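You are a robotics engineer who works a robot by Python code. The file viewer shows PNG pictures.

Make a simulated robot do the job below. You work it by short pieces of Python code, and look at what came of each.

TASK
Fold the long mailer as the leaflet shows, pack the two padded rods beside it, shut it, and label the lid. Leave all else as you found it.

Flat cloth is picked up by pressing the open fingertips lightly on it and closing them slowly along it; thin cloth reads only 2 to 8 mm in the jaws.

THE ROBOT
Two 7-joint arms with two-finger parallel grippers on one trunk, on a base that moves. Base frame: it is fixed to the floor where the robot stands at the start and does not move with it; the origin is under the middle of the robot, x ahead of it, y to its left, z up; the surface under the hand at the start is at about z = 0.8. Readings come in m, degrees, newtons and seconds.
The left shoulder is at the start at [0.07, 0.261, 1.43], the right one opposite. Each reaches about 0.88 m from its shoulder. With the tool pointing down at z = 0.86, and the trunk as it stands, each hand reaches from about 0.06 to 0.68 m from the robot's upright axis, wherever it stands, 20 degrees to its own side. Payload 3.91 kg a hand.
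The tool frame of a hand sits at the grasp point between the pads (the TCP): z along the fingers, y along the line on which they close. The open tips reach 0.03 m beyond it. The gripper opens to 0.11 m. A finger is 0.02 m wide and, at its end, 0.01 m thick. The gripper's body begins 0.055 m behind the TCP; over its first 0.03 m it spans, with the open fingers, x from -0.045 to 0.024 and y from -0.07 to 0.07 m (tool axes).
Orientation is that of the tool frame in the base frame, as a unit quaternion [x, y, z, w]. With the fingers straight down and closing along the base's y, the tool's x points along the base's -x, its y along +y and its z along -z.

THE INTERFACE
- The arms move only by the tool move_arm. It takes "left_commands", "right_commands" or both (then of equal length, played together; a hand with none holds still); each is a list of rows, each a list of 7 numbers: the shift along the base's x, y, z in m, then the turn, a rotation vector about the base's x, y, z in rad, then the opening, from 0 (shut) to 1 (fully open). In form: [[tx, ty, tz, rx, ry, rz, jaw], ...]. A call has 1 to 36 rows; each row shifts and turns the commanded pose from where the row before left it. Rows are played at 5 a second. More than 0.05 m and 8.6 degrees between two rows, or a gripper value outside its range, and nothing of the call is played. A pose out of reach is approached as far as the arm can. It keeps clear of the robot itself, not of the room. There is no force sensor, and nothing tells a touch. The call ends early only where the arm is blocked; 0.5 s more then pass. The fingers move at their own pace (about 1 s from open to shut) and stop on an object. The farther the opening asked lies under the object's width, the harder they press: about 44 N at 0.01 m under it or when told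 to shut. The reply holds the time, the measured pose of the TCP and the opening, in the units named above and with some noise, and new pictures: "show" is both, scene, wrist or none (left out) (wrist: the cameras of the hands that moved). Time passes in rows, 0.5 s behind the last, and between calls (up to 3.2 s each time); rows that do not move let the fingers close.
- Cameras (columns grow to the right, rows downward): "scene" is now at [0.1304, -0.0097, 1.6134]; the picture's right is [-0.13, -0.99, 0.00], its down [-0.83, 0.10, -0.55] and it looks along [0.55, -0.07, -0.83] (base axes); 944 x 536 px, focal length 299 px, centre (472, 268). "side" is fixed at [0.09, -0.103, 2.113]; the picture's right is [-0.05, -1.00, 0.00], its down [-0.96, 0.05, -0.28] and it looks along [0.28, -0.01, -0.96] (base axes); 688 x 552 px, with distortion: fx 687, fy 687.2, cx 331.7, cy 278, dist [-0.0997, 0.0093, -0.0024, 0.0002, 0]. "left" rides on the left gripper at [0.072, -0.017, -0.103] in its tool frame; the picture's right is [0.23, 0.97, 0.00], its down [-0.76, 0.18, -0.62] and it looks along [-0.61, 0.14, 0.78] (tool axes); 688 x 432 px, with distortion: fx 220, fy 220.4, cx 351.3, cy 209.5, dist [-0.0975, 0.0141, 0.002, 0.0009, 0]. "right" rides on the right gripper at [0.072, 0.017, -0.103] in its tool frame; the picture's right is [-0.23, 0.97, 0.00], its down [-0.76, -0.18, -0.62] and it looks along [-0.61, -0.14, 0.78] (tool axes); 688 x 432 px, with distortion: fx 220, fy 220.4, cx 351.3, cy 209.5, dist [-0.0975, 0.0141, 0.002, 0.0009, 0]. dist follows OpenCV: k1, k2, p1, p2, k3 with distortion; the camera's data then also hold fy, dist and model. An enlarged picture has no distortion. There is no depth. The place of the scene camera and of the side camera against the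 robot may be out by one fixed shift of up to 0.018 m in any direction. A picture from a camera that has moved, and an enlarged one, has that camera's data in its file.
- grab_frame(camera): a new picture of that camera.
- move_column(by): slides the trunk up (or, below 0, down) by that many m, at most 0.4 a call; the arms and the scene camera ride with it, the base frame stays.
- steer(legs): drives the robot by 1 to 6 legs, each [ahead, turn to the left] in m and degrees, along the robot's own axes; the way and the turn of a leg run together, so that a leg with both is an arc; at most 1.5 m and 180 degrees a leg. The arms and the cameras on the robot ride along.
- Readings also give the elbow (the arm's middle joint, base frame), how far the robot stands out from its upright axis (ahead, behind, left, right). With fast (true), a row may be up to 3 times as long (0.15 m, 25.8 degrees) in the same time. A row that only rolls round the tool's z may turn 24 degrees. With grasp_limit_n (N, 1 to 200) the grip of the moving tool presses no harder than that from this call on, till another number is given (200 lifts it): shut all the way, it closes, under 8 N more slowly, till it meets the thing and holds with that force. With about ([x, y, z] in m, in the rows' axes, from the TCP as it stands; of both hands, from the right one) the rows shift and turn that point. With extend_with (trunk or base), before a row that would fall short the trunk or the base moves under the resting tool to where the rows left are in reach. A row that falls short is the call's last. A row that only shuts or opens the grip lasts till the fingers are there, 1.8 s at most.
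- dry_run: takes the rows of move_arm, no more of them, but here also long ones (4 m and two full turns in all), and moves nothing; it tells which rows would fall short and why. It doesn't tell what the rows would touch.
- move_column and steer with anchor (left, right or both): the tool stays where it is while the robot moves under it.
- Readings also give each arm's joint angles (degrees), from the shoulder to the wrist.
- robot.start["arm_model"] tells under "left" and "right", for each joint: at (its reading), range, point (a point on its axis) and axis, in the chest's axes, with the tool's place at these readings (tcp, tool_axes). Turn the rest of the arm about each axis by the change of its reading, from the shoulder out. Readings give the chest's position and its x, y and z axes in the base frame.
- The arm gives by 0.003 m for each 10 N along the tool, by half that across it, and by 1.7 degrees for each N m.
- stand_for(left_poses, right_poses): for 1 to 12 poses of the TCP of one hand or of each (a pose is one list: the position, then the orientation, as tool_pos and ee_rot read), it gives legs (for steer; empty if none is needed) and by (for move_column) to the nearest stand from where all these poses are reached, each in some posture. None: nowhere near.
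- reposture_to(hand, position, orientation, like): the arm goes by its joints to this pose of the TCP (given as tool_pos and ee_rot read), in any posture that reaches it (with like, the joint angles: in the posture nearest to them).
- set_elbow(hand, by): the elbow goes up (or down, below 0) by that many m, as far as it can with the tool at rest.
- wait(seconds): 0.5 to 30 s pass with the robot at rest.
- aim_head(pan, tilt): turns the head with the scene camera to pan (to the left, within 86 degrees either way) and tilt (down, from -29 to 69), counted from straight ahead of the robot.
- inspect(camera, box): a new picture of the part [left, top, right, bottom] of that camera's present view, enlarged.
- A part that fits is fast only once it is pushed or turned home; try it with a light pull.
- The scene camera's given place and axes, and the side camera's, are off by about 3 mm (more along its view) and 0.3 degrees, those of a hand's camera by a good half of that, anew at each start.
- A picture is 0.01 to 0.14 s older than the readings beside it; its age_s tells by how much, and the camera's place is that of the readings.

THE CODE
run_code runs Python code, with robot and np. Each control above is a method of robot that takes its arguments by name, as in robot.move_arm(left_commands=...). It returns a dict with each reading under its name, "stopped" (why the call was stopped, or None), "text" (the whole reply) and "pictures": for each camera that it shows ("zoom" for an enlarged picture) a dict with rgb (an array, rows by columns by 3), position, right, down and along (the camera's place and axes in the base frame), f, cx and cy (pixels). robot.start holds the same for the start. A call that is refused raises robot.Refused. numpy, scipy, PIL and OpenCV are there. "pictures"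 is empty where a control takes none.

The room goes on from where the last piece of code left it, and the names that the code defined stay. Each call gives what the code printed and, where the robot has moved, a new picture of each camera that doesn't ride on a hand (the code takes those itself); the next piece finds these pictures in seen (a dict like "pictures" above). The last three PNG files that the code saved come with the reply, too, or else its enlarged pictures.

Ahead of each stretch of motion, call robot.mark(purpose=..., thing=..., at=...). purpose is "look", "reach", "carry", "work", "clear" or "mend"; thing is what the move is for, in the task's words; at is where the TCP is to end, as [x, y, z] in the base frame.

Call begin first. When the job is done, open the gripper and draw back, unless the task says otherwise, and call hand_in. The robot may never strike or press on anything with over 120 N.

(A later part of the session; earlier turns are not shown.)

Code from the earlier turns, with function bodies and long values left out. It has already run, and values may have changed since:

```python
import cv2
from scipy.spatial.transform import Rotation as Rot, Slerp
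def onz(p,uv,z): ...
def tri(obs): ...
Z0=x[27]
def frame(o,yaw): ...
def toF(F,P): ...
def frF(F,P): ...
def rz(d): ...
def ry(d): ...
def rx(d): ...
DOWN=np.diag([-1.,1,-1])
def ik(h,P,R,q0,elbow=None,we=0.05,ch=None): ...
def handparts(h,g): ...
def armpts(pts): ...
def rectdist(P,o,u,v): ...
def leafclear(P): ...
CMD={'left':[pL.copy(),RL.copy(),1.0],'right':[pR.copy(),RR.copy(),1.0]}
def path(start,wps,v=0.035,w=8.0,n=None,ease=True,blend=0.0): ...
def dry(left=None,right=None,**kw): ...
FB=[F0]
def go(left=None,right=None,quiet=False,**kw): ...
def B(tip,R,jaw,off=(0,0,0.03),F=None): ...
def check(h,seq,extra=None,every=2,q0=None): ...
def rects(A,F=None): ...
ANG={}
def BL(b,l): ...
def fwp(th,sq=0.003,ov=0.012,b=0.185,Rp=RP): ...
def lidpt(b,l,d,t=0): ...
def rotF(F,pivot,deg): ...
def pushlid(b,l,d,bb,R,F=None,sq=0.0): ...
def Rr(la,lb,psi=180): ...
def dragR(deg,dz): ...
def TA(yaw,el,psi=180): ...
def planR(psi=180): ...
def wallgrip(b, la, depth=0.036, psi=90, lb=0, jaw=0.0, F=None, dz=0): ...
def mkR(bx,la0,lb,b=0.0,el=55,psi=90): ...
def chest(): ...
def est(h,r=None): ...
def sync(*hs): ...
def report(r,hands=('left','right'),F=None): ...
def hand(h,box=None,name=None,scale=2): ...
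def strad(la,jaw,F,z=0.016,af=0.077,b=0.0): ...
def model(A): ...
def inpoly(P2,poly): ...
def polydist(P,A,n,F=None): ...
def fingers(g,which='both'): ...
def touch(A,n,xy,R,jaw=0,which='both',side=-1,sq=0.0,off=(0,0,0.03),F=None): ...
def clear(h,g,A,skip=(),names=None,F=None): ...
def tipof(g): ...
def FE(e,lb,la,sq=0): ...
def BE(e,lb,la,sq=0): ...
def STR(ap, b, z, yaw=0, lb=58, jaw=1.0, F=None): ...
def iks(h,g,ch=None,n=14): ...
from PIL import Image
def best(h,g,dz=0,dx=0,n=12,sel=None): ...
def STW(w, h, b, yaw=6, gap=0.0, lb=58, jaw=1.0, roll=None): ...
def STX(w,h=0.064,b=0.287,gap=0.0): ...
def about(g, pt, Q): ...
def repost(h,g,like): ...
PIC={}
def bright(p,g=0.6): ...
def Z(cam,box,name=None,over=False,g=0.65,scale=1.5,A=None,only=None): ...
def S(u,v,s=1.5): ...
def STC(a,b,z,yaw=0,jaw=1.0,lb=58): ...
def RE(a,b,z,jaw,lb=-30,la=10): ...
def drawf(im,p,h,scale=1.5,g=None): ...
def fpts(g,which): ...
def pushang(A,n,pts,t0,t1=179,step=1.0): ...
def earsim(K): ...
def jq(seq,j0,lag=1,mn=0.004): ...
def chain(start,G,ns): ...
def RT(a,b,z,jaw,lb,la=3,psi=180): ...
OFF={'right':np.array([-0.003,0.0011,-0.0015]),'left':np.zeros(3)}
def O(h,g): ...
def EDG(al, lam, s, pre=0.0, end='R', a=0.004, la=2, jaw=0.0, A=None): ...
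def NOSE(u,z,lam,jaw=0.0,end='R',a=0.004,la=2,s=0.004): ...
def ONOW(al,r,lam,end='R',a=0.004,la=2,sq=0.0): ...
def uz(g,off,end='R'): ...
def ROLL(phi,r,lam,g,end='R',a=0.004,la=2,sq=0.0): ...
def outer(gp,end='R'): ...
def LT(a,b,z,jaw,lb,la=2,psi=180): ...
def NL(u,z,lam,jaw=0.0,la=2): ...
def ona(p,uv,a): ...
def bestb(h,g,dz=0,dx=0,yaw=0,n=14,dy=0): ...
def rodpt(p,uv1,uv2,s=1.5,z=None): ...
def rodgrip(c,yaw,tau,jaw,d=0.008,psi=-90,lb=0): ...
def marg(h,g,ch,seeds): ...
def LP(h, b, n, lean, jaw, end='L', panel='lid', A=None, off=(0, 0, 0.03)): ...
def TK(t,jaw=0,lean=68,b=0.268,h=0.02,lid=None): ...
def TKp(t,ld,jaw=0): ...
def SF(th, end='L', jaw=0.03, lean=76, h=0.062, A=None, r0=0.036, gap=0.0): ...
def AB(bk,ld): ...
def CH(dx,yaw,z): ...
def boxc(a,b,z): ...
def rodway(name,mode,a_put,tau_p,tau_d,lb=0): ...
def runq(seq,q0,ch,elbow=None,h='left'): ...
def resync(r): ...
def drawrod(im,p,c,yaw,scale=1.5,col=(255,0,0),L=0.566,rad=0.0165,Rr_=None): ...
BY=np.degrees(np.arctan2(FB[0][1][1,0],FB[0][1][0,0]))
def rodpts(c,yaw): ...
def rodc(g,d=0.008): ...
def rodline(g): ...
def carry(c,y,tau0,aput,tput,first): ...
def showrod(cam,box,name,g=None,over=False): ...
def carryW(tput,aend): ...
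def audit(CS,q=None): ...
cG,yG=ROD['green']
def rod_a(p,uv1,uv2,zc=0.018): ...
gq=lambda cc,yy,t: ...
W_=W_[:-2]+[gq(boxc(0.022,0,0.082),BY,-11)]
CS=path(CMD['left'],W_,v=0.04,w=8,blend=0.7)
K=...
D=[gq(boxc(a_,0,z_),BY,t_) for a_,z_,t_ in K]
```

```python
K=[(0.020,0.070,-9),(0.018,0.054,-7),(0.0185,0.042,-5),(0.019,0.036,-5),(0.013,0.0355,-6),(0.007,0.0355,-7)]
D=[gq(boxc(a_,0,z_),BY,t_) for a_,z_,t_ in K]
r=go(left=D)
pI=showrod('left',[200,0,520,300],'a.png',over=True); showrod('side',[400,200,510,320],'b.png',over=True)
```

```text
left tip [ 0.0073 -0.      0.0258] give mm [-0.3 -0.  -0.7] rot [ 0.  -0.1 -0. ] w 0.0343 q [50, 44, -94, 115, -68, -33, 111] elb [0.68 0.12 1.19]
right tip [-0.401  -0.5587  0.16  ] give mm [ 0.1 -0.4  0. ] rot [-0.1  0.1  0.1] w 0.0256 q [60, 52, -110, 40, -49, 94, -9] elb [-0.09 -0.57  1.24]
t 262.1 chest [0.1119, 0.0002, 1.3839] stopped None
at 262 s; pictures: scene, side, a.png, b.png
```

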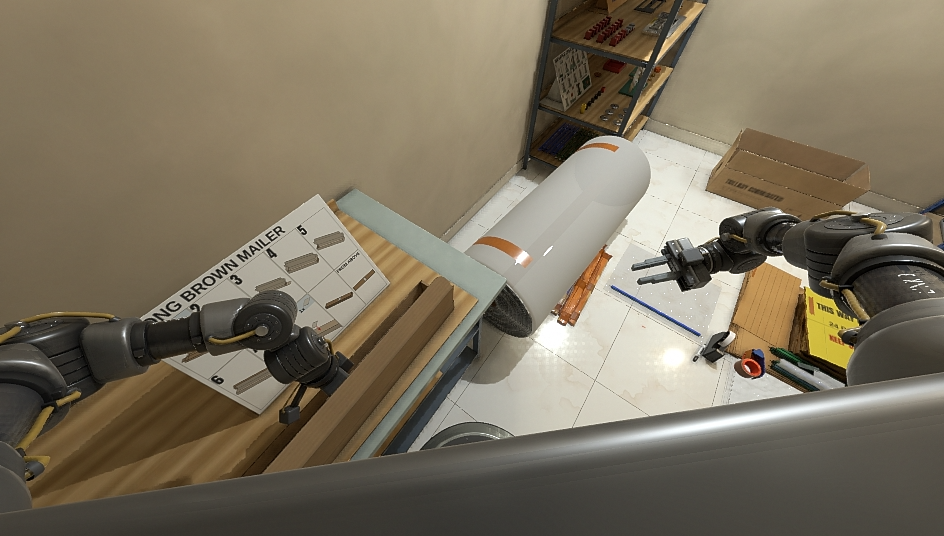

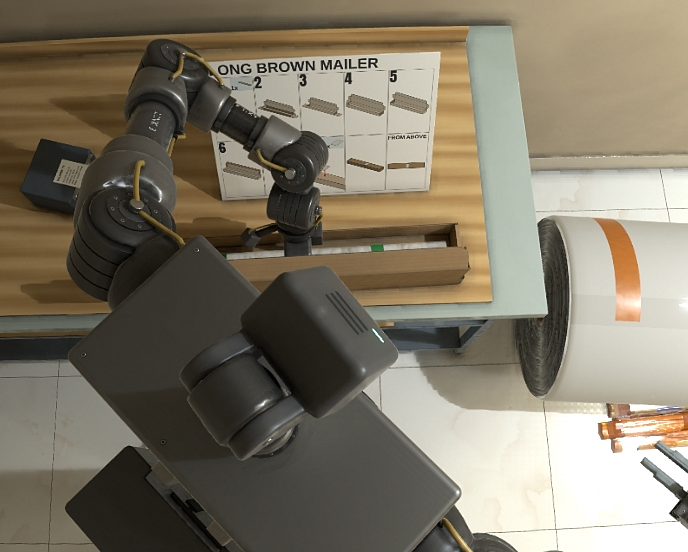

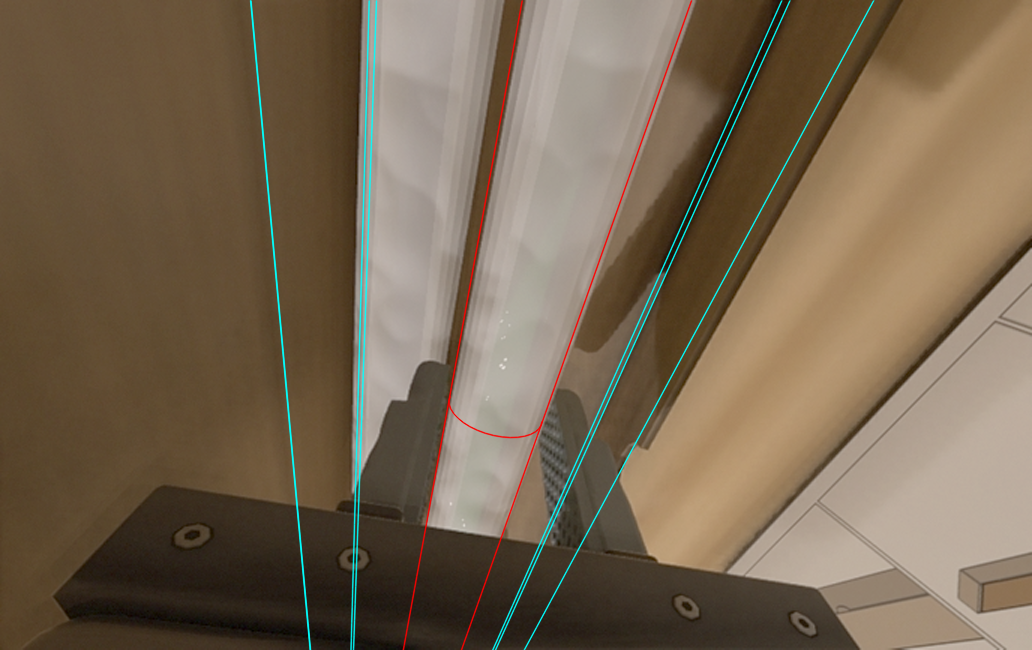

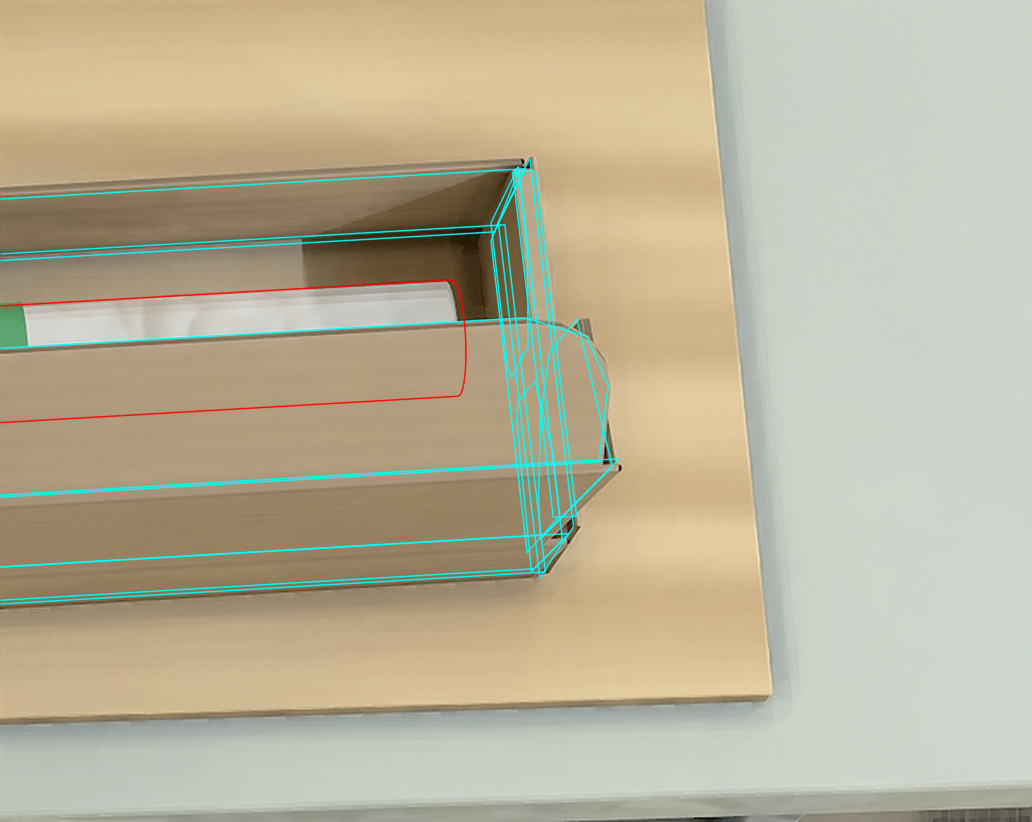

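```python
print(rod_a(pI,(361,30),(500,30)),rod_a(pI,(356,330),(450,330)))
K=[(0.013,0.033,-5),(0.0155,0.025,-3),(0.0155,0.0195,-2),(0.0155,0.018,-2)]
D=[gq(boxc(a_,0,z_),BY,t_) for a_,z_,t_ in K]
r=go(left=D)
pI=showrod('left',[200,0,520,300],'a.png',over=True)
```

```text
(array([-0.0306,  0.0884,  0.8288]), np.float64(0.0335)) (array([-0.0303,  0.0121,  0.8288]), np.float64(0.0325))
left tip [ 0.0163 -0.0012  0.01  ] give mm [-0.4 -1.   1. ] rot [-0.3 -0.1 -0.1] w 0.0344 q [49, 42, -95, 113, -68, -39, 112] elb [0.68 0.11 1.18]
right tip [-0.4011 -0.5588  0.1601] give mm [-0.1 -0.4  0.1] rot [-0.2  0.1  0. ] w 0.0256 q [60, 52, -110, 40, -49, 94, -9] elb [-0.09 -0.57  1.24]
t 263.2 chest [0.1117, 0.0003, 1.3839] stopped None
at 263 s; pictures: scene, side, a.png
```

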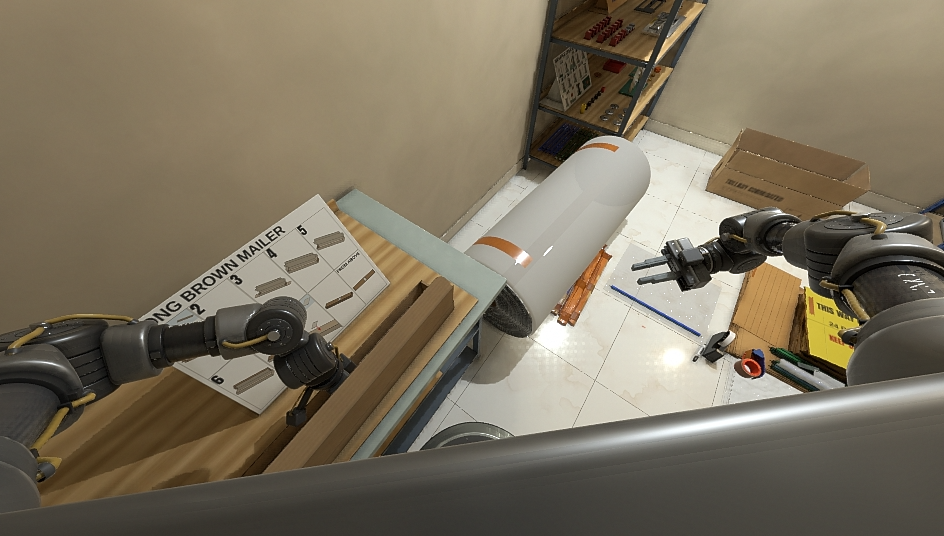

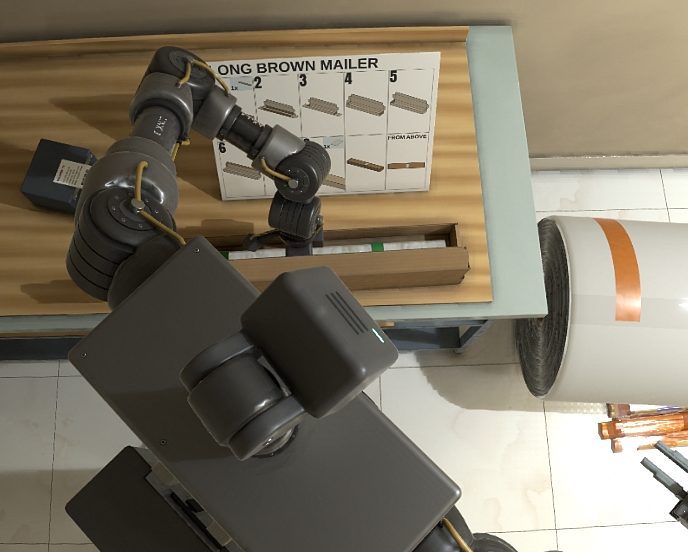

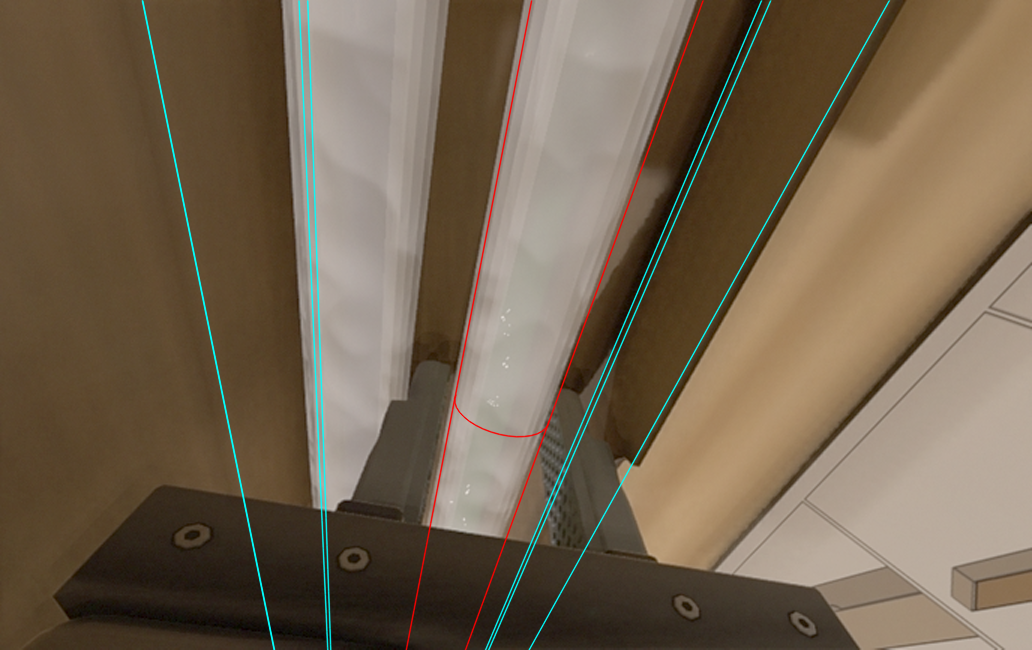

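```python
C2,S2,L1_=PIC['labC2'],PIC['labS2'],PIC['lab1']
cs=[((689,257),(493,271)),((586,435),(413,474)),((999,306),(840,353)),((906,487),(762,559))]
for c_,s_ in cs: print(tri([(C2,S(*c_)),(S2,S(*s_))]))
X,e=tri([(C2,S(999,306)),(S2,S(840,353)),(L1_,S(496,198))]); print('front far',X,e)
zl=X[2]; LC=np.array([onz(S2,S(*s_),zl) for c_,s_ in cs]); print(LC, np.linalg.norm(LC[0]-LC[1]),np.linalg.norm(LC[2]-LC[3]),np.linalg.norm(LC[0]-LC[2]),np.linalg.norm(LC[1]-LC[3]))
print('bar',tri([(C2,S(951,210)),(S2,S(775,231)),(L1_,S(786,90))]),[onz(S2,S(*u),zl-0.002).round(4) for u in ((775,231),(620,638),(740,224),(585,629))])
print('top corners',[onz(S2,S(*u),zl-0.002).round(4) for u in ((297,84),(745,186),(570,662),(102,552))])
for k in ('hlA','labA'):
    print(k,PIC[k]['rgb'].shape,np.round(PIC[k]['position'],3))
Image.fromarray(cv2.resize(bright(PIC['labA'])['rgb'],None,fx=1.5,fy=1.5)).save('a.png')
Image.fromarray(cv2.resize(bright(PIC['hlA'])['rgb'],None,fx=1.5,fy=1.5)).save('b.png')
```

```text
(array([0.7147, 0.406 , 0.8872]), [0.0006, 0.0006])
(array([0.6668, 0.4204, 0.8871]), [0.0007, 0.0007])
(array([0.6932, 0.3304, 0.883 ]), [0.0006, 0.0006])
(array([0.6447, 0.3448, 0.8835]), [0.0005, 0.0005])
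front far [0.6903 0.3285 0.8874] [0.0004, 0.0011, 0.0008]
[[0.7151 0.4056 0.8874]
 [0.6673 0.4199 0.8874]
 [0.6915 0.3284 0.8874]
 [0.6434 0.343  0.8874]] 0.04993122500796605 0.05028015954501398 0.0806868278577629 0.08053569182023468
bar (array([0.721 , 0.3446, 0.8863]), [0.0005, 0.0012, 0.0008]) [array([0.7227, 0.3448, 0.8854]), array([0.6273, 0.3735, 0.8854]), array([0.7248, 0.3526, 0.8854]), array([0.6298, 0.3812, 0.8854])]
top corners [array([0.7641, 0.4528, 0.8854]), array([0.734 , 0.352 , 0.8854]), array([0.6222, 0.384 , 0.8854]), array([0.6531, 0.4871, 0.8854])]
hlA (432, 688, 3) [0.395 0.405 1.023]
labA (433, 688, 3) [0.395 0.405 1.023]
at 263 s; pictures: a.png, b.png
```

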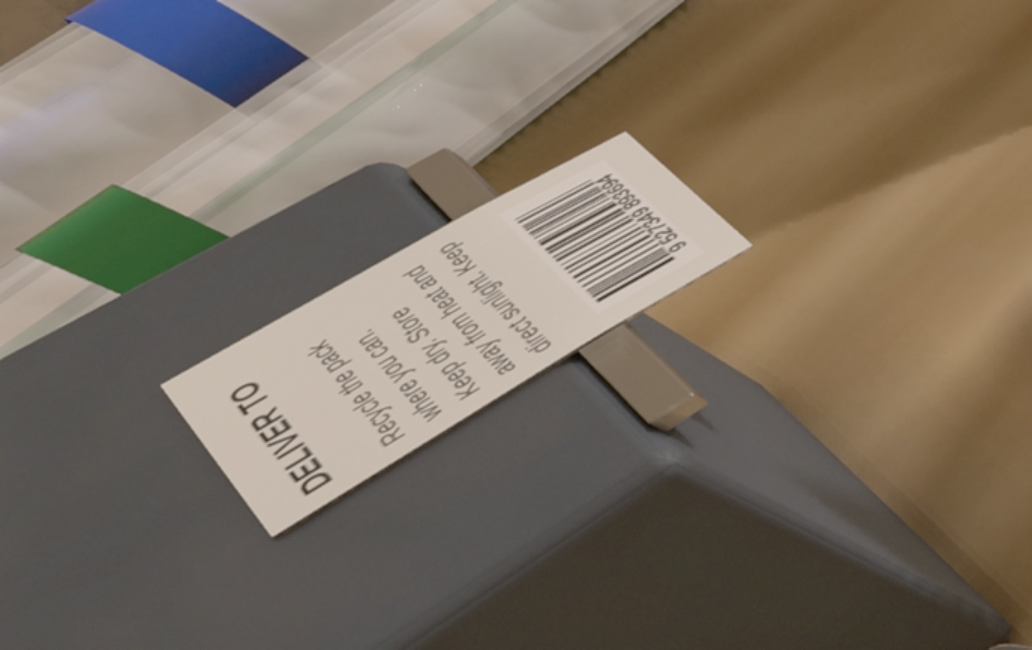

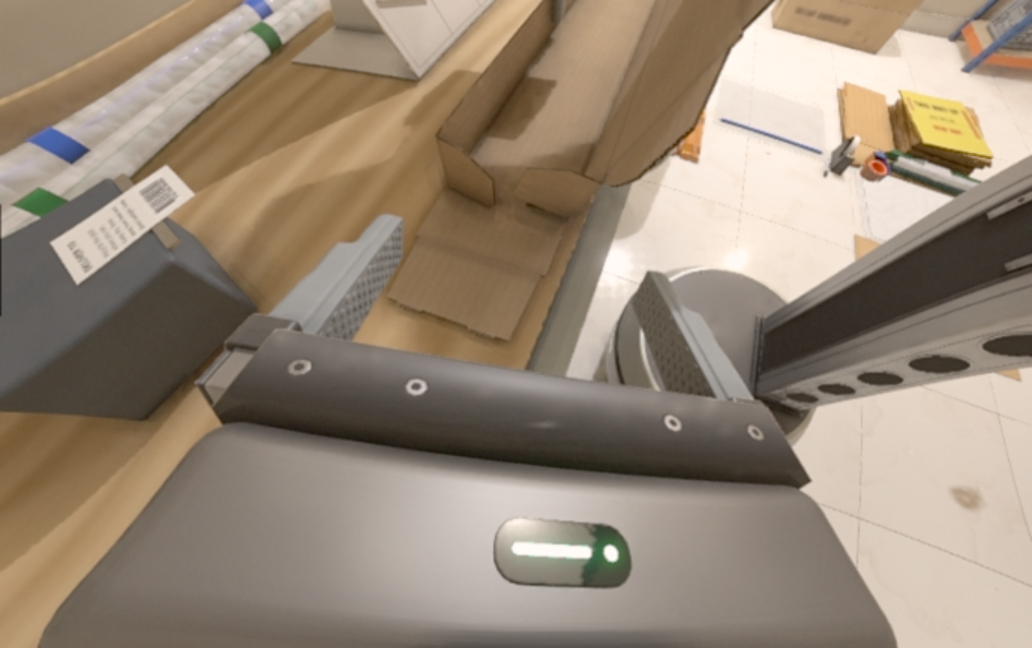

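```python
A_=PIC['labA']
for c_,s_,a_ in (((689,257),(493,271),(161,385)),((586,435),(413,474),(273,537)),((999,306),(840,353),(626,132)),((906,487),(762,559),(752,245))): print(tri([(C2,S(*c_)),(S2,S(*s_)),(A_,S(*a_))]))
def HZ(tip,head,pitch,jaw,cam='R',roll=0):
    z=np.array([np.cos(np.radians(head))*np.cos(np.radians(pitch)),np.sin(np.radians(head))*np.cos(np.radians(pitch)),-np.sin(np.radians(pitch))])
    x=np.array([np.sin(np.radians(head)),-np.cos(np.radians(head)),0])*(1 if cam=='R' else -1); R=np.c_[x,np.cross(z,x),z]@rz(roll)
    return (np.array(tip)-R@[0,0,0.03],R,jaw)
def RB(la,lb,psi): return ry(la)@rx(-lb)@rz(psi)@DOWN
bw=0.0
PO={'A0':('right',B([-0.10,bw-0.02,Z0+0.10],RB(-35,-15,90),0.8)),'A1':('right',B([-0.017,bw-0.02,Z0+0.065],RB(-35,-15,90),0.8)),'A2':('right',B([-0.01,bw-0.02,Z0+0.05],RB(-10,-15,90),0.8)),
'B0':('left',B([0.095,bw+0.02,Z0+0.09],RB(-25,18,180),0)),'B1':('left',B([0.061,bw+0.02,Z0+0.055],RB(0,18,180),0)),
'pick':('left',HZ([0.66,0.345,0.887],18,0,0.2)),'put':('left',HZ([0.46,-0.10,0.875],-55,10,0.2)),'pickL':('left',HZ([0.66,0.345,0.887],18,0,0.2,'L')),'press':('right',B([0.02,-0.05,Z0+0.056],RB(0,-20,90),0))}
for st in ((0.0,0,1.386),(0.0,-15,1.386),(-0.06,-15,1.386),(0.05,-15,1.386),(0.0,-25,1.386),(0.0,-15,1.30),(0.112,-47,1.386)):
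    ch=CH(*st); out=[]
    for n,(h,g) in PO.items():
        s=iks(h,g,ch=ch,n=10); out.append((n,round(s[0][0]) if s else -1))
    print(st,out)
```

```text
(array([0.7163, 0.4073, 0.8843]), [0.0008, 0.0006, 0.0003])
(array([0.6684, 0.422 , 0.8842]), [0.0007, 0.0007, 0.0001])
(array([0.6931, 0.3303, 0.8829]), [0.0007, 0.0006, 0.0003])
(array([0.6449, 0.3449, 0.8831]), [0.0005, 0.0005, 0.0001])
(0.0, 0, 1.386) [('A0', 20), ('A1', 36), ('A2', 35), ('B0', 31), ('B1', 22), ('pick', 28), ('put', 30), ('pickL', 33), ('press', 18)]
(0.0, -15, 1.386) [('A0', 30), ('A1', 38), ('A2', 27), ('B0', 31), ('B1', 18), ('pick', 34), ('put', 26), ('pickL', 25), ('press', 25)]
(-0.06, -15, 1.386) [('A0', 39), ('A1', 34), ('A2', 21), ('B0', 37), ('B1', 35), ('pick', 30), ('put', 24), ('pickL', 38), ('press', 11)]
(0.05, -15, 1.386) [('A0', 23), ('A1', 40), ('A2', 20), ('B0', 40), ('B1', 28), ('pick', 19), ('put', 48), ('pickL', 28), ('press', 31)]
(0.0, -25, 1.386) [('A0', 33), ('A1', 29), ('A2', 15), ('B0', 31), ('B1', 38), ('pick', 28), ('put', 51), ('pickL', 38), ('press', 6)]
(0.0, -15, 1.3) [('A0', 18), ('A1', 33), ('A2', 16), ('B0', 27), ('B1', 8), ('pick', 37), ('put', 37), ('pickL', 32), ('press', 1)]
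(0.112, -47, 1.386) [('A0', 29), ('A1', 21), ('A2', 4), ('B0', 13), ('B1', 21), ('pick', 13), ('put', 31), ('pickL', 23), ('press', -1)]
at 263 s; pictures: none, as the robot has not moved
```

```python
g0=CMD['left']; j1=0.040/0.11
op=(g0[0],g0[1],j1)
u1=O('left',rodgrip(boxc(0.017,0,0.05),BY,-5,j1)); u2=O('left',rodgrip(boxc(0.035,0.005,0.095),BY,-12,j1))
u3=B([0.115,0.02,Z0+0.125],RB(8,0,-105),j1)
U=path(op,[u1,u2,u3],v=0.03,blend=0.5)
for g in U: print(tipof(g),clear('left',g,ANG))
q=audit(U); dry(left=[op,op]+U)
for dx,yaw in ((0.112,-47),(0.112,-35),(0.112,-24),(0.112,-12),(0.055,-12),(0.0,-12)):
    q,e,er,pts=ik('left',u3[0],u3[1],q,ch=CH(dx,yaw,1.384)); print(dx,yaw,q.round(0),round(e,4),pts[3].round(2),leafclear(armpts(pts)).round(3),rectdist(armpts(pts),*rects(ANG)['tuck']).min().round(3))
```

```text
[ 0.017 -0.     0.02 ] f+/front -1 body/tuck 18 f+/base 18 f-/base 21
[0.019 0.    0.042] f+/front 1 body/tuck 12 body/lid 31 cam/tuck 32
[0.027 0.003 0.066] f+/front 9 body/tuck 25 body/lid 47 f-/front 47
[0.039 0.006 0.086] f+/front 30 body/tuck 38 f-/front 50 f-/tuck 64
[0.062 0.01  0.099] f+/front 51 f-/front 51 body/tuck 54 f-/tuck 81
[0.085 0.014 0.11 ] f-/front 62 body/tuck 74 f+/front 74 f+/leaf 79
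[0.105 0.018 0.12 ] f+/leaf 66 body/leaf 68 f-/front 75 body/tuck 92
[0.115 0.02  0.125] f+/leaf 60 body/leaf 62 f-/front 83 body/tuck 100
{'rod-leaf': (42, 7), 'rod-disp': (67, 5), 'rod-box': (7, 1), 'hand-leaf': (62, 7), 'hand-lid': (14, 1), 'arm-leaf': (95, 0), 'arm-tuck': (95, 0), 'marg': (9, 7)}
left n 10 max step 0.026 4.5
every row is in reach
0.112 -47 [ 64.  57. -88. 117. -76. -14.  89.] 0.0 [0.71 0.18 1.28] 0.134 0.247
0.112 -35 [ 68.  40. -89. 105. -80. -11.  84.] 0.0 [0.68 0.19 1.27] 0.137 0.246
0.112 -24 [ 71.  25. -91.  92. -81.  -9.  76.] 0.0 [0.64 0.19 1.27] 0.14 0.245
0.112 -12 [ 74.   8. -95.  76. -81.  -6.  65.] 0.0 [0.59 0.19 1.28] 0.144 0.24
0.055 -12 [ 77.   4. -98.  58. -78.   1.  52.] 0.0 [0.54 0.16 1.29] 0.151 0.232
0.0 -12 [  79.   -6. -113.   33.  -74.   19.   39.] 0.0 [0.47 0.1  1.3 ] 0.164 0.224
at 263 s; pictures: scene, side
```

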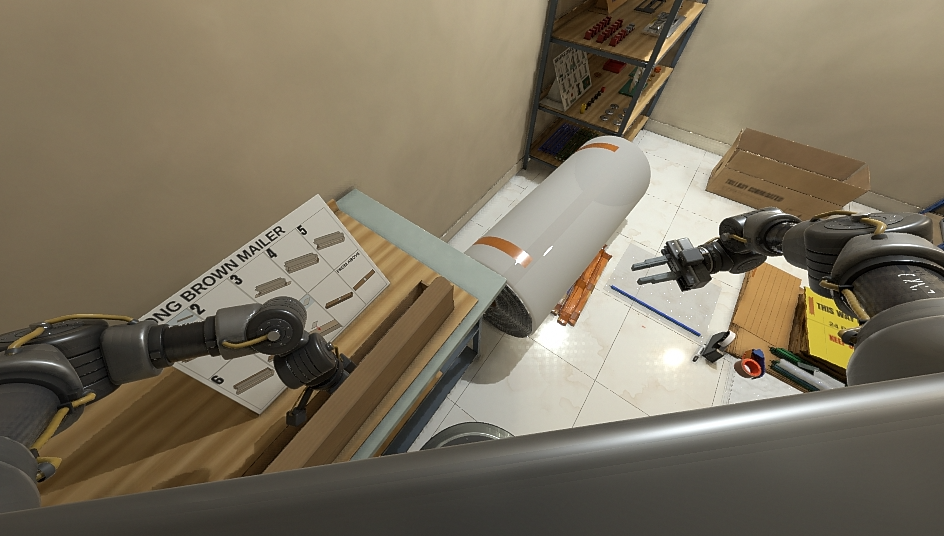

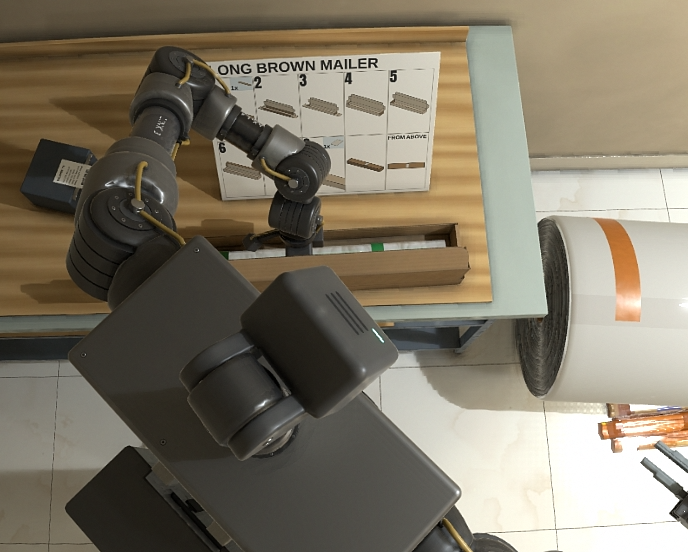

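```python
u1=O('left',rodgrip(boxc(0.0145,0,0.047),BY,-4,j1)); u2=O('left',rodgrip(boxc(0.03,0.005,0.092),BY,-12,j1))
u3=B([0.11,0.025,Z0+0.125],RB(6,15,-108),j1)
U=path(op,[u1,u2,u3],v=0.03,blend=0.4)
for g in U[:4]: print(tipof(g),clear('left',g,ANG))
q=audit(U); dry(left=[op,op]+U)
for dx,yaw in ((0.112,-47),(0.112,-30),(0.112,-12),(0.0,-12)):
    q,e,er,pts=ik('left',u3[0],u3[1],q,ch=CH(dx,yaw,1.384)); print(dx,yaw,q.round(0),round(e,4),pts[3].round(2))
robot.mark(purpose='clear',thing='padded rod (green bands)',at=[float(x) for x in u3[0]])
r=go(left=[op,op]+U)
pL=Z('left',[0,0,688,432],'a.png',over=True); Z('side',[400,200,510,320],'b.png',over=True)
```

```text
[ 0.016 -0.     0.02 ] f+/front -1 body/tuck 16 f+/base 18 f-/base 21
[0.017 0.001 0.042] f+/front 3 body/tuck 9 body/lid 28 cam/tuck 28
[0.024 0.003 0.066] f+/front 9 body/tuck 23 body/lid 44 cam/tuck 46
[0.037 0.007 0.086] f+/front 30 body/tuck 34 f-/front 51 f-/tuck 61
{'rod-leaf': (25, 7), 'rod-disp': (69, 5), 'rod-box': (6, 1), 'hand-leaf': (67, 7), 'hand-lid': (10, 1), 'arm-leaf': (94, 0), 'arm-tuck': (94, 0), 'marg': (12, 2)}
left n 10 max step 0.0259 6.9
every row is in reach
0.112 -47 [ 54.  69. -85. 125. -55. -22.  74.] 0.0 [0.69 0.26 1.29]
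0.112 -30 [ 64.  45. -87. 111. -66. -17.  71.] 0.0 [0.65 0.28 1.26]
0.112 -12 [ 69.  21. -90.  91. -69. -11.  61.] 0.0 [0.59 0.27 1.26]
0.0 -12 [ 75.  13. -95.  60. -66.   5.  41.] 0.0 [0.49 0.22 1.29]
left tip [0.1081 0.0267 0.1245] give mm [-1.9  1.8 -0.6] rot [-0.3 -0.1  0. ] w 0.0405 q [54, 70, -85, 125, -54, -22, 74] elb [0.69 0.26 1.29]
right tip [-0.4012 -0.5587  0.16  ] give mm [-0.2 -0.3 -0.1] rot [-0.   0.1  0.1] w 0.0256 q [60, 52, -110, 40, -49, 94, -9] elb [-0.09 -0.57  1.24]
t 265.9 chest [0.112, 0.0003, 1.3841] stopped None
at 266 s; pictures: scene, side, a.png, b.png
```

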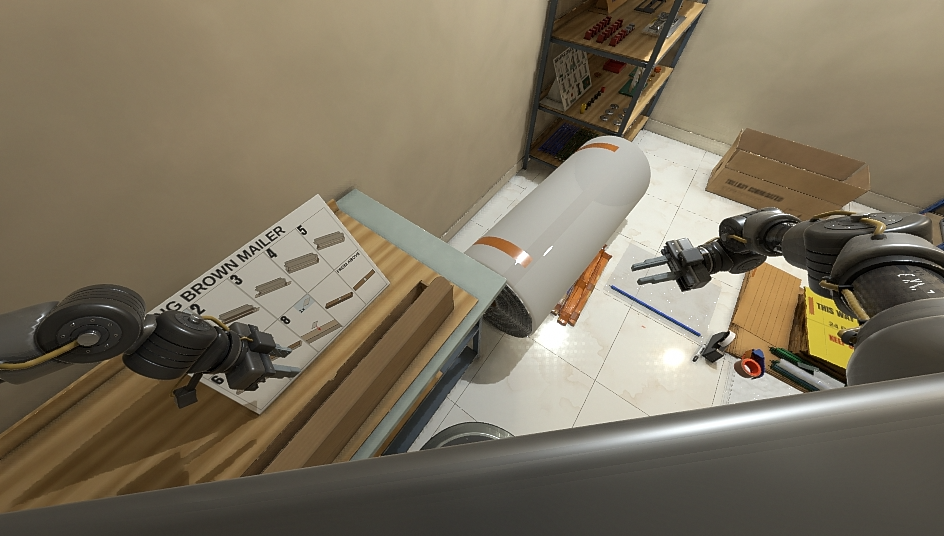

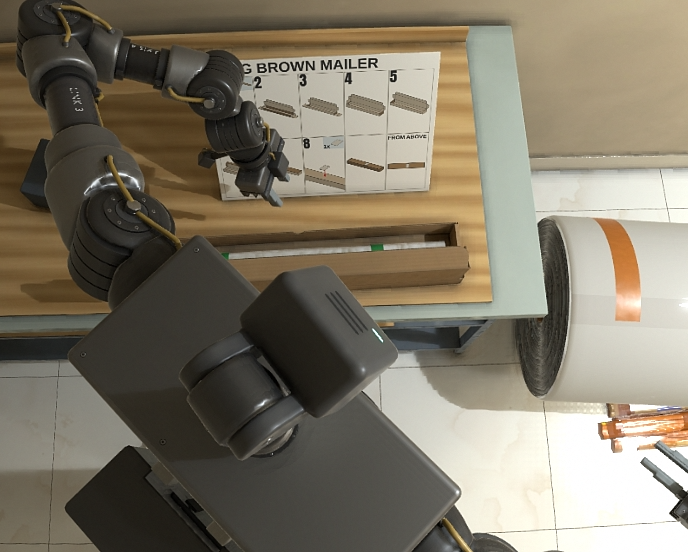

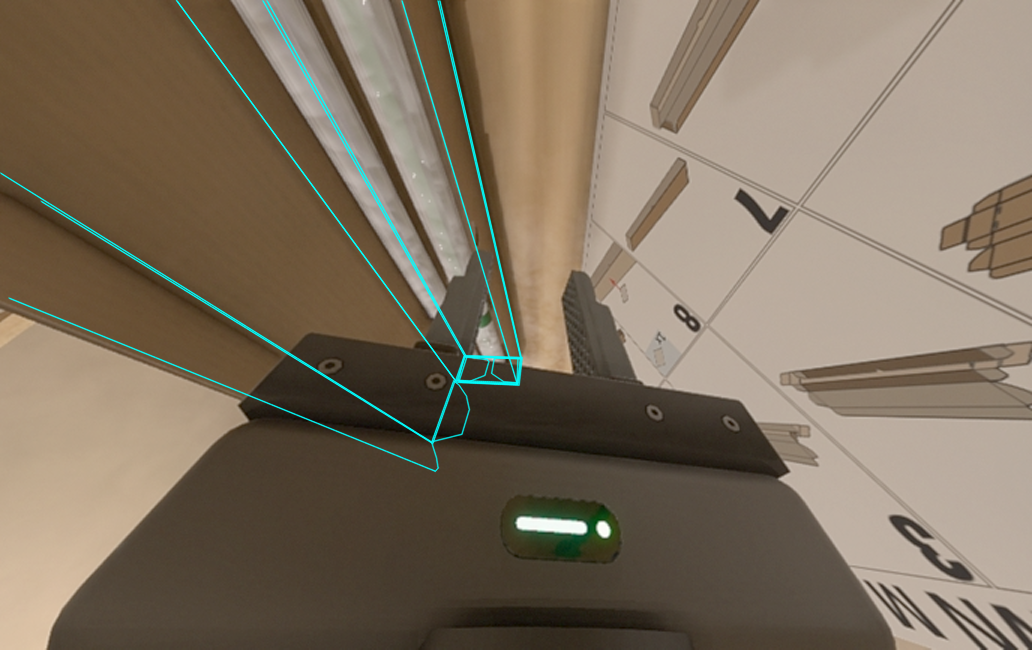

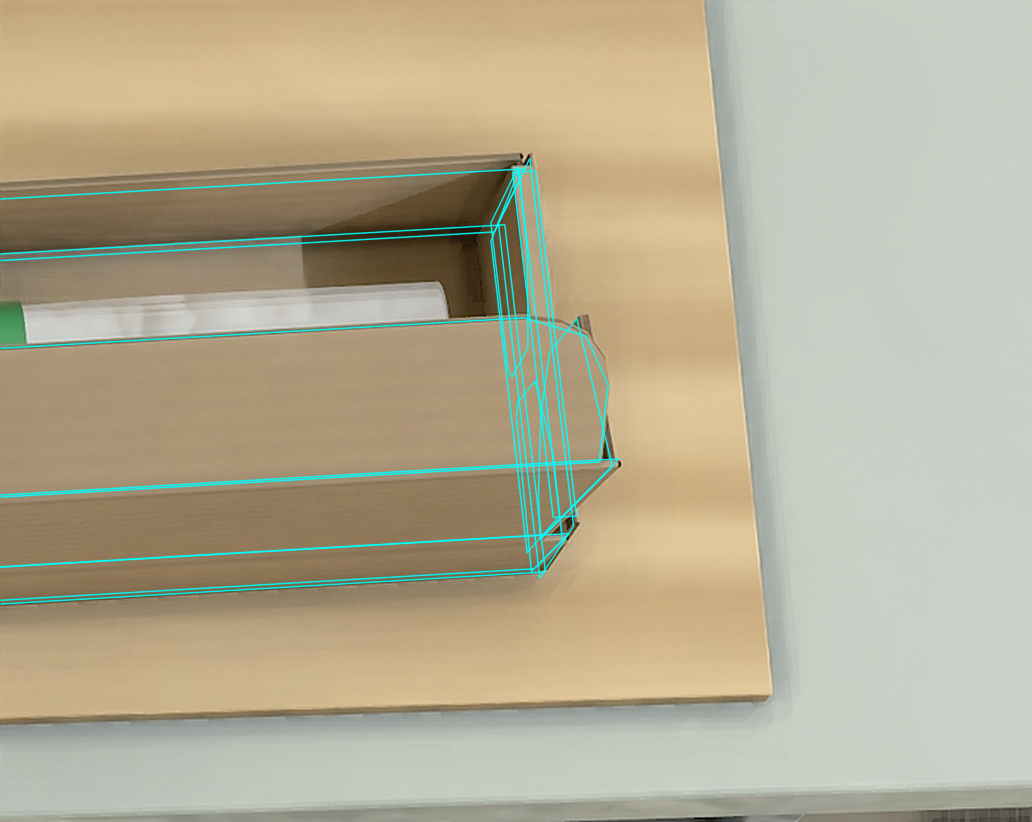

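```python
robot.mark(purpose='reach',thing="mailer's lid",at=[float(x) for x in CMD['left'][0]])
r=robot.steer(legs=[[0,35],[-0.112,0]],anchor='left'); print(r['text']); resync(r)
pS=Z('side',[100,225,180,315],'a.png',over=True); pR=Z('side',[410,210,490,300],'b.png',over=True)
```

```text
t: 273.7
left_tool_pos: [0.6054, -0.0225, 0.9655]
left_ee_rot: [0.796, 0.589, -0.118, 0.075]
left_gripper_width: 0.0405
left_joint angles: [73.9, 11.2, -91.6, 57.8, -67.9, 2.2, 40.6]
left_elbow: [0.4926, 0.2249, 1.2757]
right_tool_pos: [0.3412, -0.5219, 0.9772]
right_ee_rot: [-0.515, 0.596, 0.363, 0.498]
right_gripper_width: 0.0256
right_joint angles: [59.9, 51.9, -110.3, 40.8, -48.3, 93.8, -7.9]
right_elbow: [0.1665, -0.5626, 1.243]
trunk travel left (down, up): [-0.892, 0.048]
robot x, y, heading: [0.0059, 0.0252, -12.5]
stands out: [0.662, 0.284, 0.374, 0.691]
chest position: [0.0045, 0.0237, 1.3822]
chest axes: [[0.9761, -0.2175, 0.0], [0.2175, 0.9761, 0.0002], [-0.0001, -0.0002, 1.0]]
head pan, tilt: [-7.3, 56.3]
at 274 s; pictures: scene, side, a.png, b.png
```

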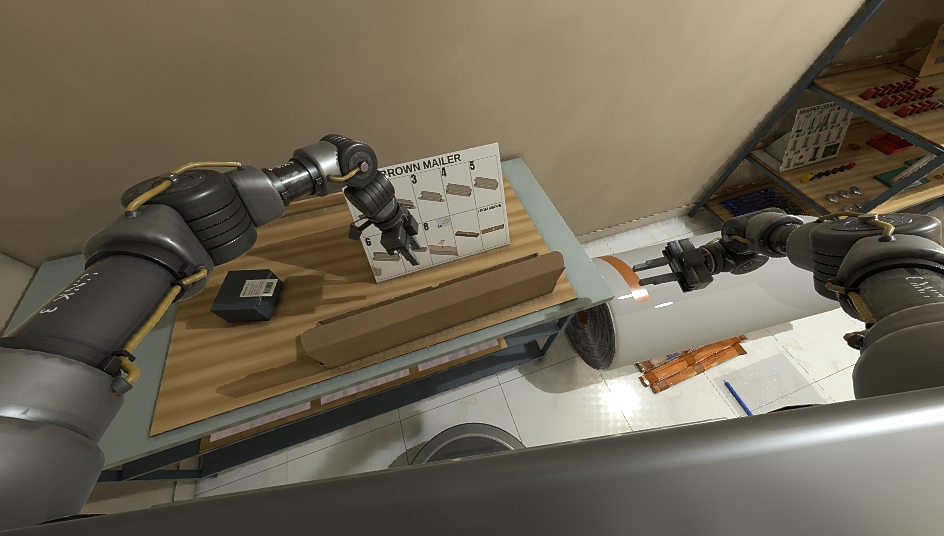

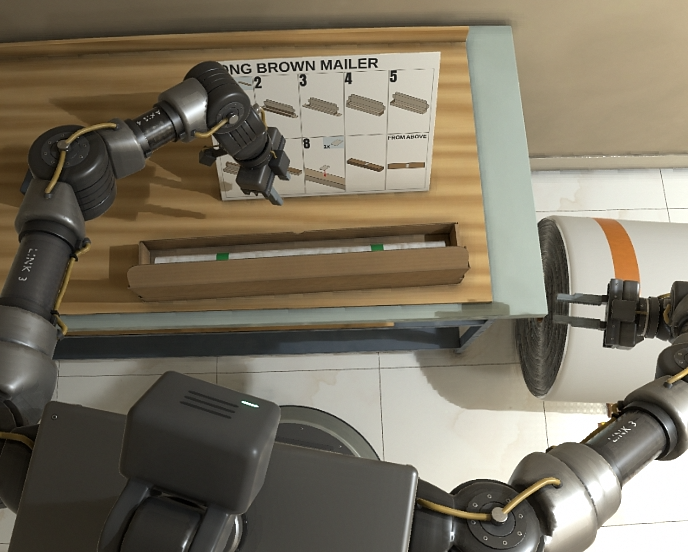

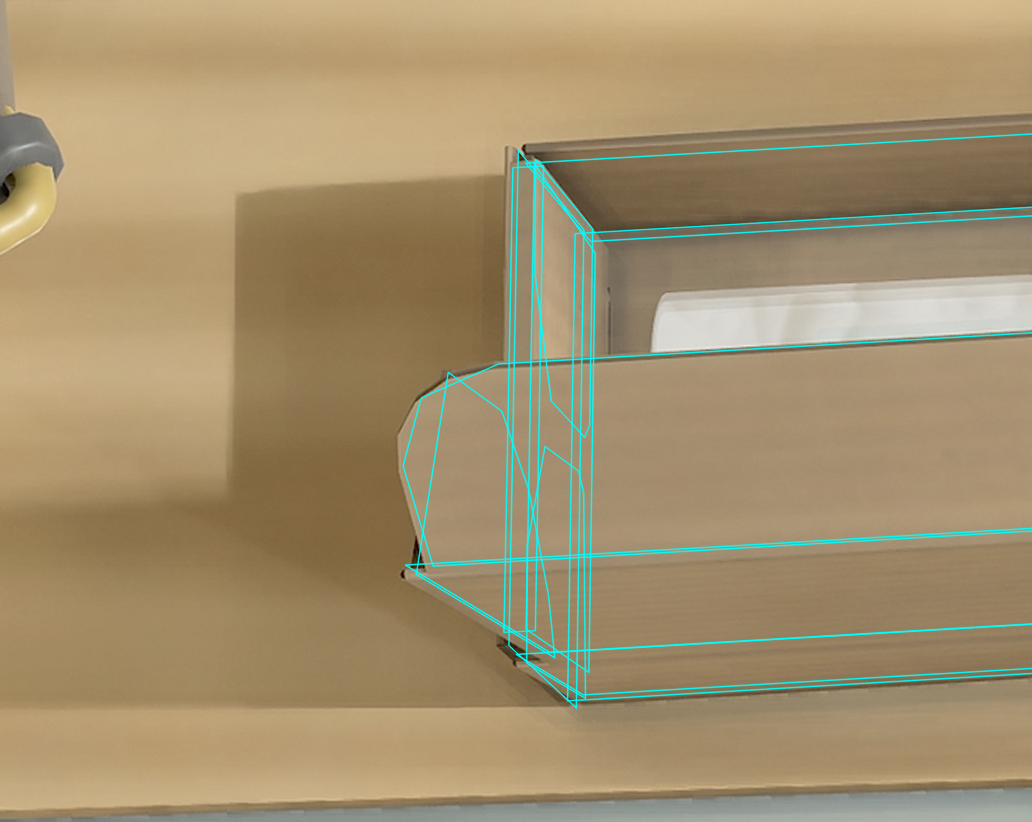

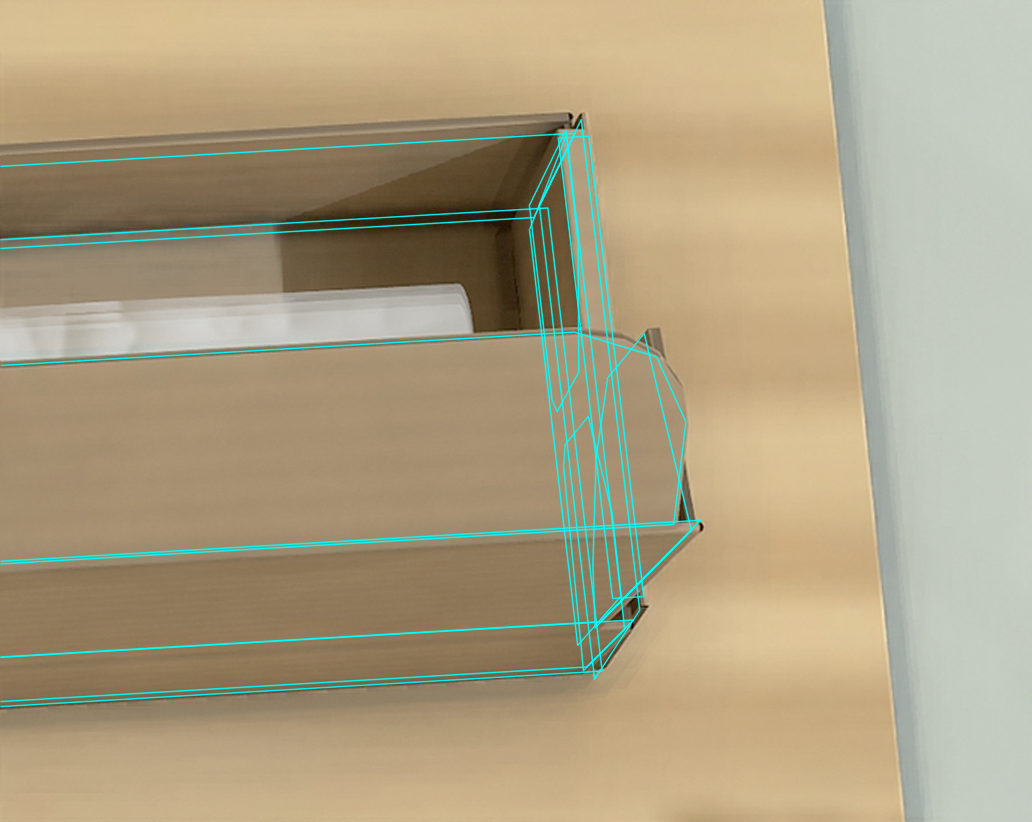

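```python
FB[0]=frame(frF(FB[0],[0.0008,0.0002,0]),np.radians(BY+0.08)); ANG['front']=89
WA=0.10; LBA=-15; bA=-0.015; bB=0.02; LBB=18
def LA(phi,t=None,**kw):
    bk=min(92,180-phi); return dict(ANG,back=bk,lid=180-phi-bk,tuck=ANG['tuck'] if t is None else t,**kw)
def AP(phi,h,beta,sq=0.0,w=None):
    w=w or WA; return touch(LA(phi),'lid',(-h,bA),RB(beta-90,LBA,90),w/0.11,which='-',sq=sq,off=(0,-w/2-0.004,0.03))
def lowtip(g,A):
    P=toF(FB[0],fpts(g,'+')); M=model(A)['back'][0]; Q=(P-M[:3,3])@M[:3,:3]; ok=Q[:,0]>-0.053; k=np.argmax(np.where(ok,Q[:,2],-9)); return round(-0.0015-Q[k,2],4),round(-Q[k,0],4)
for w in (0.09,0.10,0.11):
  for beta in (40,44,48,52):
    g=AP(36,0.07,beta,w=w); gap,zz=lowtip(g,LA(36)); h=0.07
    for it in range(4): h+=gap/np.cos(np.radians(36)); g=AP(36,h,beta,w=w); gap,zz=lowtip(g,LA(36))
    print(w,beta,'h',round(h,4),'gap',gap,'low z',zz,tipof(g))
```

```text
0.09 40 h 0.0728 gap 0.0 low z 0.0261 [-0.026 -0.015  0.061]
0.09 44 h 0.0793 gap -0.0 low z 0.0339 [-0.024 -0.015  0.066]
0.09 48 h 0.0852 gap -0.0 low z 0.0418 [-0.021 -0.015  0.072]
0.09 52 h 0.0906 gap 0.0 low z 0.0497 [-0.019 -0.015  0.078]
0.1 40 h 0.0808 gap -0.0 low z 0.0231 [-0.023 -0.015  0.061]
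0.1 44 h 0.0877 gap 0.0 low z 0.0317 [-0.02  -0.015  0.068]
0.1 48 h 0.0942 gap 0.0 low z 0.0404 [-0.018 -0.015  0.074]
0.1 52 h 0.1004 gap -0.0 low z 0.0493 [-0.015 -0.015  0.08 ]
0.11 40 h 0.0885 gap -0.0 low z 0.02 [-0.02  -0.015  0.062]
0.11 44 h 0.0962 gap 0.0 low z 0.0295 [-0.017 -0.015  0.069]
0.11 48 h 0.1034 gap 0.0 low z 0.0391 [-0.014 -0.015  0.076]
0.11 52 h 0.0659 gap 0.0348 low z 0.0216 [-0.047 -0.015  0.057]
at 274 s; pictures: none, as the robot has not moved
```

```python
WA=0.078; BE_=47
def hend():
    h=0.07
    for it in range(6): g=AP(36,h,BE_); gap,zz=lowtip(g,LA(36)); h+=(gap-0.0015)/np.cos(np.radians(36))
    return h,gap,zz
HE,gap,zz=hend(); print(HE,gap,zz)
def Edge(A,b=0.02): 
    M=model(A)['tuck'][0]; return M[:3,:3]@np.array([-0.048,b,-0.0015])+M[:3,3]
def BP(A,lean,s=0.012,gap=0.0):
    R=RB(-lean,LBB,180); return B(Edge(A,bB)+gap*R[:,0],R,0.0,(-0.01,0,0.03-s))
ph=[95.4,92,88,83,77,70,63,56,50,45,40,36]
hs=np.interp(ph,[36,50,88,96],[HE,HE+0.003,0.092,0.093])
S1=[AP(p_,h_,BE_) for p_,h_ in zip(ph,hs)]
A0=AP(95.4,0.095,BE_,sq=-0.012)
Bw=BP(LA(36),30,gap=0.042)
Rm1=(0.5*(CMD['right'][0]+A0[0])+[-0.02,0,0.0],Slerp([0,1],Rot.from_matrix([CMD['right'][1],A0[1]]))(0.55).as_matrix(),WA/0.11)
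Rs=path(CMD['right'],[Rm1,A0],v=0.04,w=8,blend=0.5)
Ls=path(CMD['left'],[Bw],n=len(Rs))
ex={k:v for k,v in rects(ANG).items() if k in('lid','tuck','sfL','sfR','back')}
qR=check('right',Rs,ex); qL=check('left',Ls,ex)
def hpts(h,g): return np.vstack([v@g[1].T+g[0] for v in handparts(h,g[2]*0.11).values()])
from scipy.spatial import cKDTree
def apart(gl,gr,ql,qr):
    ql,_,_,pl=ik('left',gl[0],gl[1],ql); qr,_,_,pr=ik('right',gr[0],gr[1],qr)
    a=np.vstack([hpts('left',gl),armpts(pl)]); b=np.vstack([hpts('right',gr),armpts(pr)])
    return round(cKDTree(a).query(b)[0].min(),3),ql,qr
for p_,g in zip(ph,S1):
    d,qL,qR=apart(Bw,g,qL,qR); print(p_,tipof(g),clear('right',g,LA(p_),skip=('lid',)),'|',clear('left',Bw,LA(p_)).split(' ')[:2],d,qR.round(0))
print(qL.round(0))
dry(left=Ls+[Bw]*len(S1),right=Rs+S1)
```

```text
0.07098885438199984 0.0015 0.0405
right end q [ 16.  24. -79. 122.  35. -66. -61.] elbow [ 0.087 -0.392  1.039]
  f--lid 0.012@12; f--tuck 0.014@12
left end q [  81.   16. -117.   90.  -36.  -35.  -17.] elbow [0.502 0.259 1.309]
  
95.4 [-0.104 -0.015  0.114] f-/tuck 3 body/tuck 67 body/lid 70 f+/back 79 | ['f-/leaf', '69'] 0.118 [ 16.  24. -76. 121.  27. -66. -54.]
92 [-0.095 -0.015  0.114] f-/tuck 4 body/tuck 68 body/lid 70 f+/back 74 | ['body/tuck', '60'] 0.11 [ 17.  24. -74. 120.  21. -67. -50.]
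88 [-0.085 -0.015  0.114] f-/tuck 4 f+/back 68 body/tuck 70 body/lid 71 | ['body/tuck', '49'] 0.101 [ 17.  24. -71. 119.  15. -66. -46.]
83 [-0.077 -0.015  0.112] f-/tuck 6 f+/back 60 body/tuck 70 body/lid 70 | ['body/tuck', '40'] 0.095 [ 17.  23. -70. 118.  11. -66. -44.]
77 [-0.068 -0.015  0.108] f-/tuck 9 f+/back 51 body/tuck 70 body/lid 70 | ['body/tuck', '31'] 0.09 [ 17.  22. -68. 116.   7. -65. -41.]
70 [-0.059 -0.015  0.102] f-/tuck 12 f+/back 40 f+/table 70 body/lid 70 | ['body/tuck', '22'] 0.085 [ 18.  22. -66. 114.   4. -63. -40.]
63 [-0.051 -0.015  0.096] f-/tuck 16 f+/back 29 f+/table 63 f+/base 68 | ['body/tuck', '15'] 0.082 [ 18.  21. -65. 112.   3. -62. -39.]
56 [-0.043 -0.015  0.088] f-/tuck 19 f+/back 19 f+/table 56 f+/base 58 | ['body/tuck', '10'] 0.08 [ 18.  21. -65. 109.   2. -60. -38.]
50 [-0.038 -0.015  0.082] f+/back 12 f-/tuck 22 f+/table 49 f+/base 50 | ['body/tuck', '18'] 0.08 [ 18.  20. -65. 107.   1. -59. -38.]
45 [-0.034 -0.015  0.076] f+/back 8 f-/tuck 23 f+/base 44 f+/table 44 | ['body/tuck', '28'] 0.079 [ 19.  20. -65. 106.   1. -58. -38.]
40 [-0.03  -0.015  0.071] f+/back 4 f-/tuck 24 f+/base 38 f+/table 39 | ['body/tuck', '39'] 0.08 [ 19.  20. -65. 105.   1. -57. -38.]
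36 [-0.028 -0.015  0.067] f+/back 1 f-/tuck 24 f+/base 33 f+/table 35 | ['f+/tuck', '41'] 0.081 [ 19.  19. -65. 104.   1. -56. -38.]
[  81.   16. -117.   90.  -36.  -35.  -17.]
left n 25 max step 0.0008 7.6
right n 25 max step 0.0384 6.5
every row is in reach
at 274 s; pictures: scene, side
```

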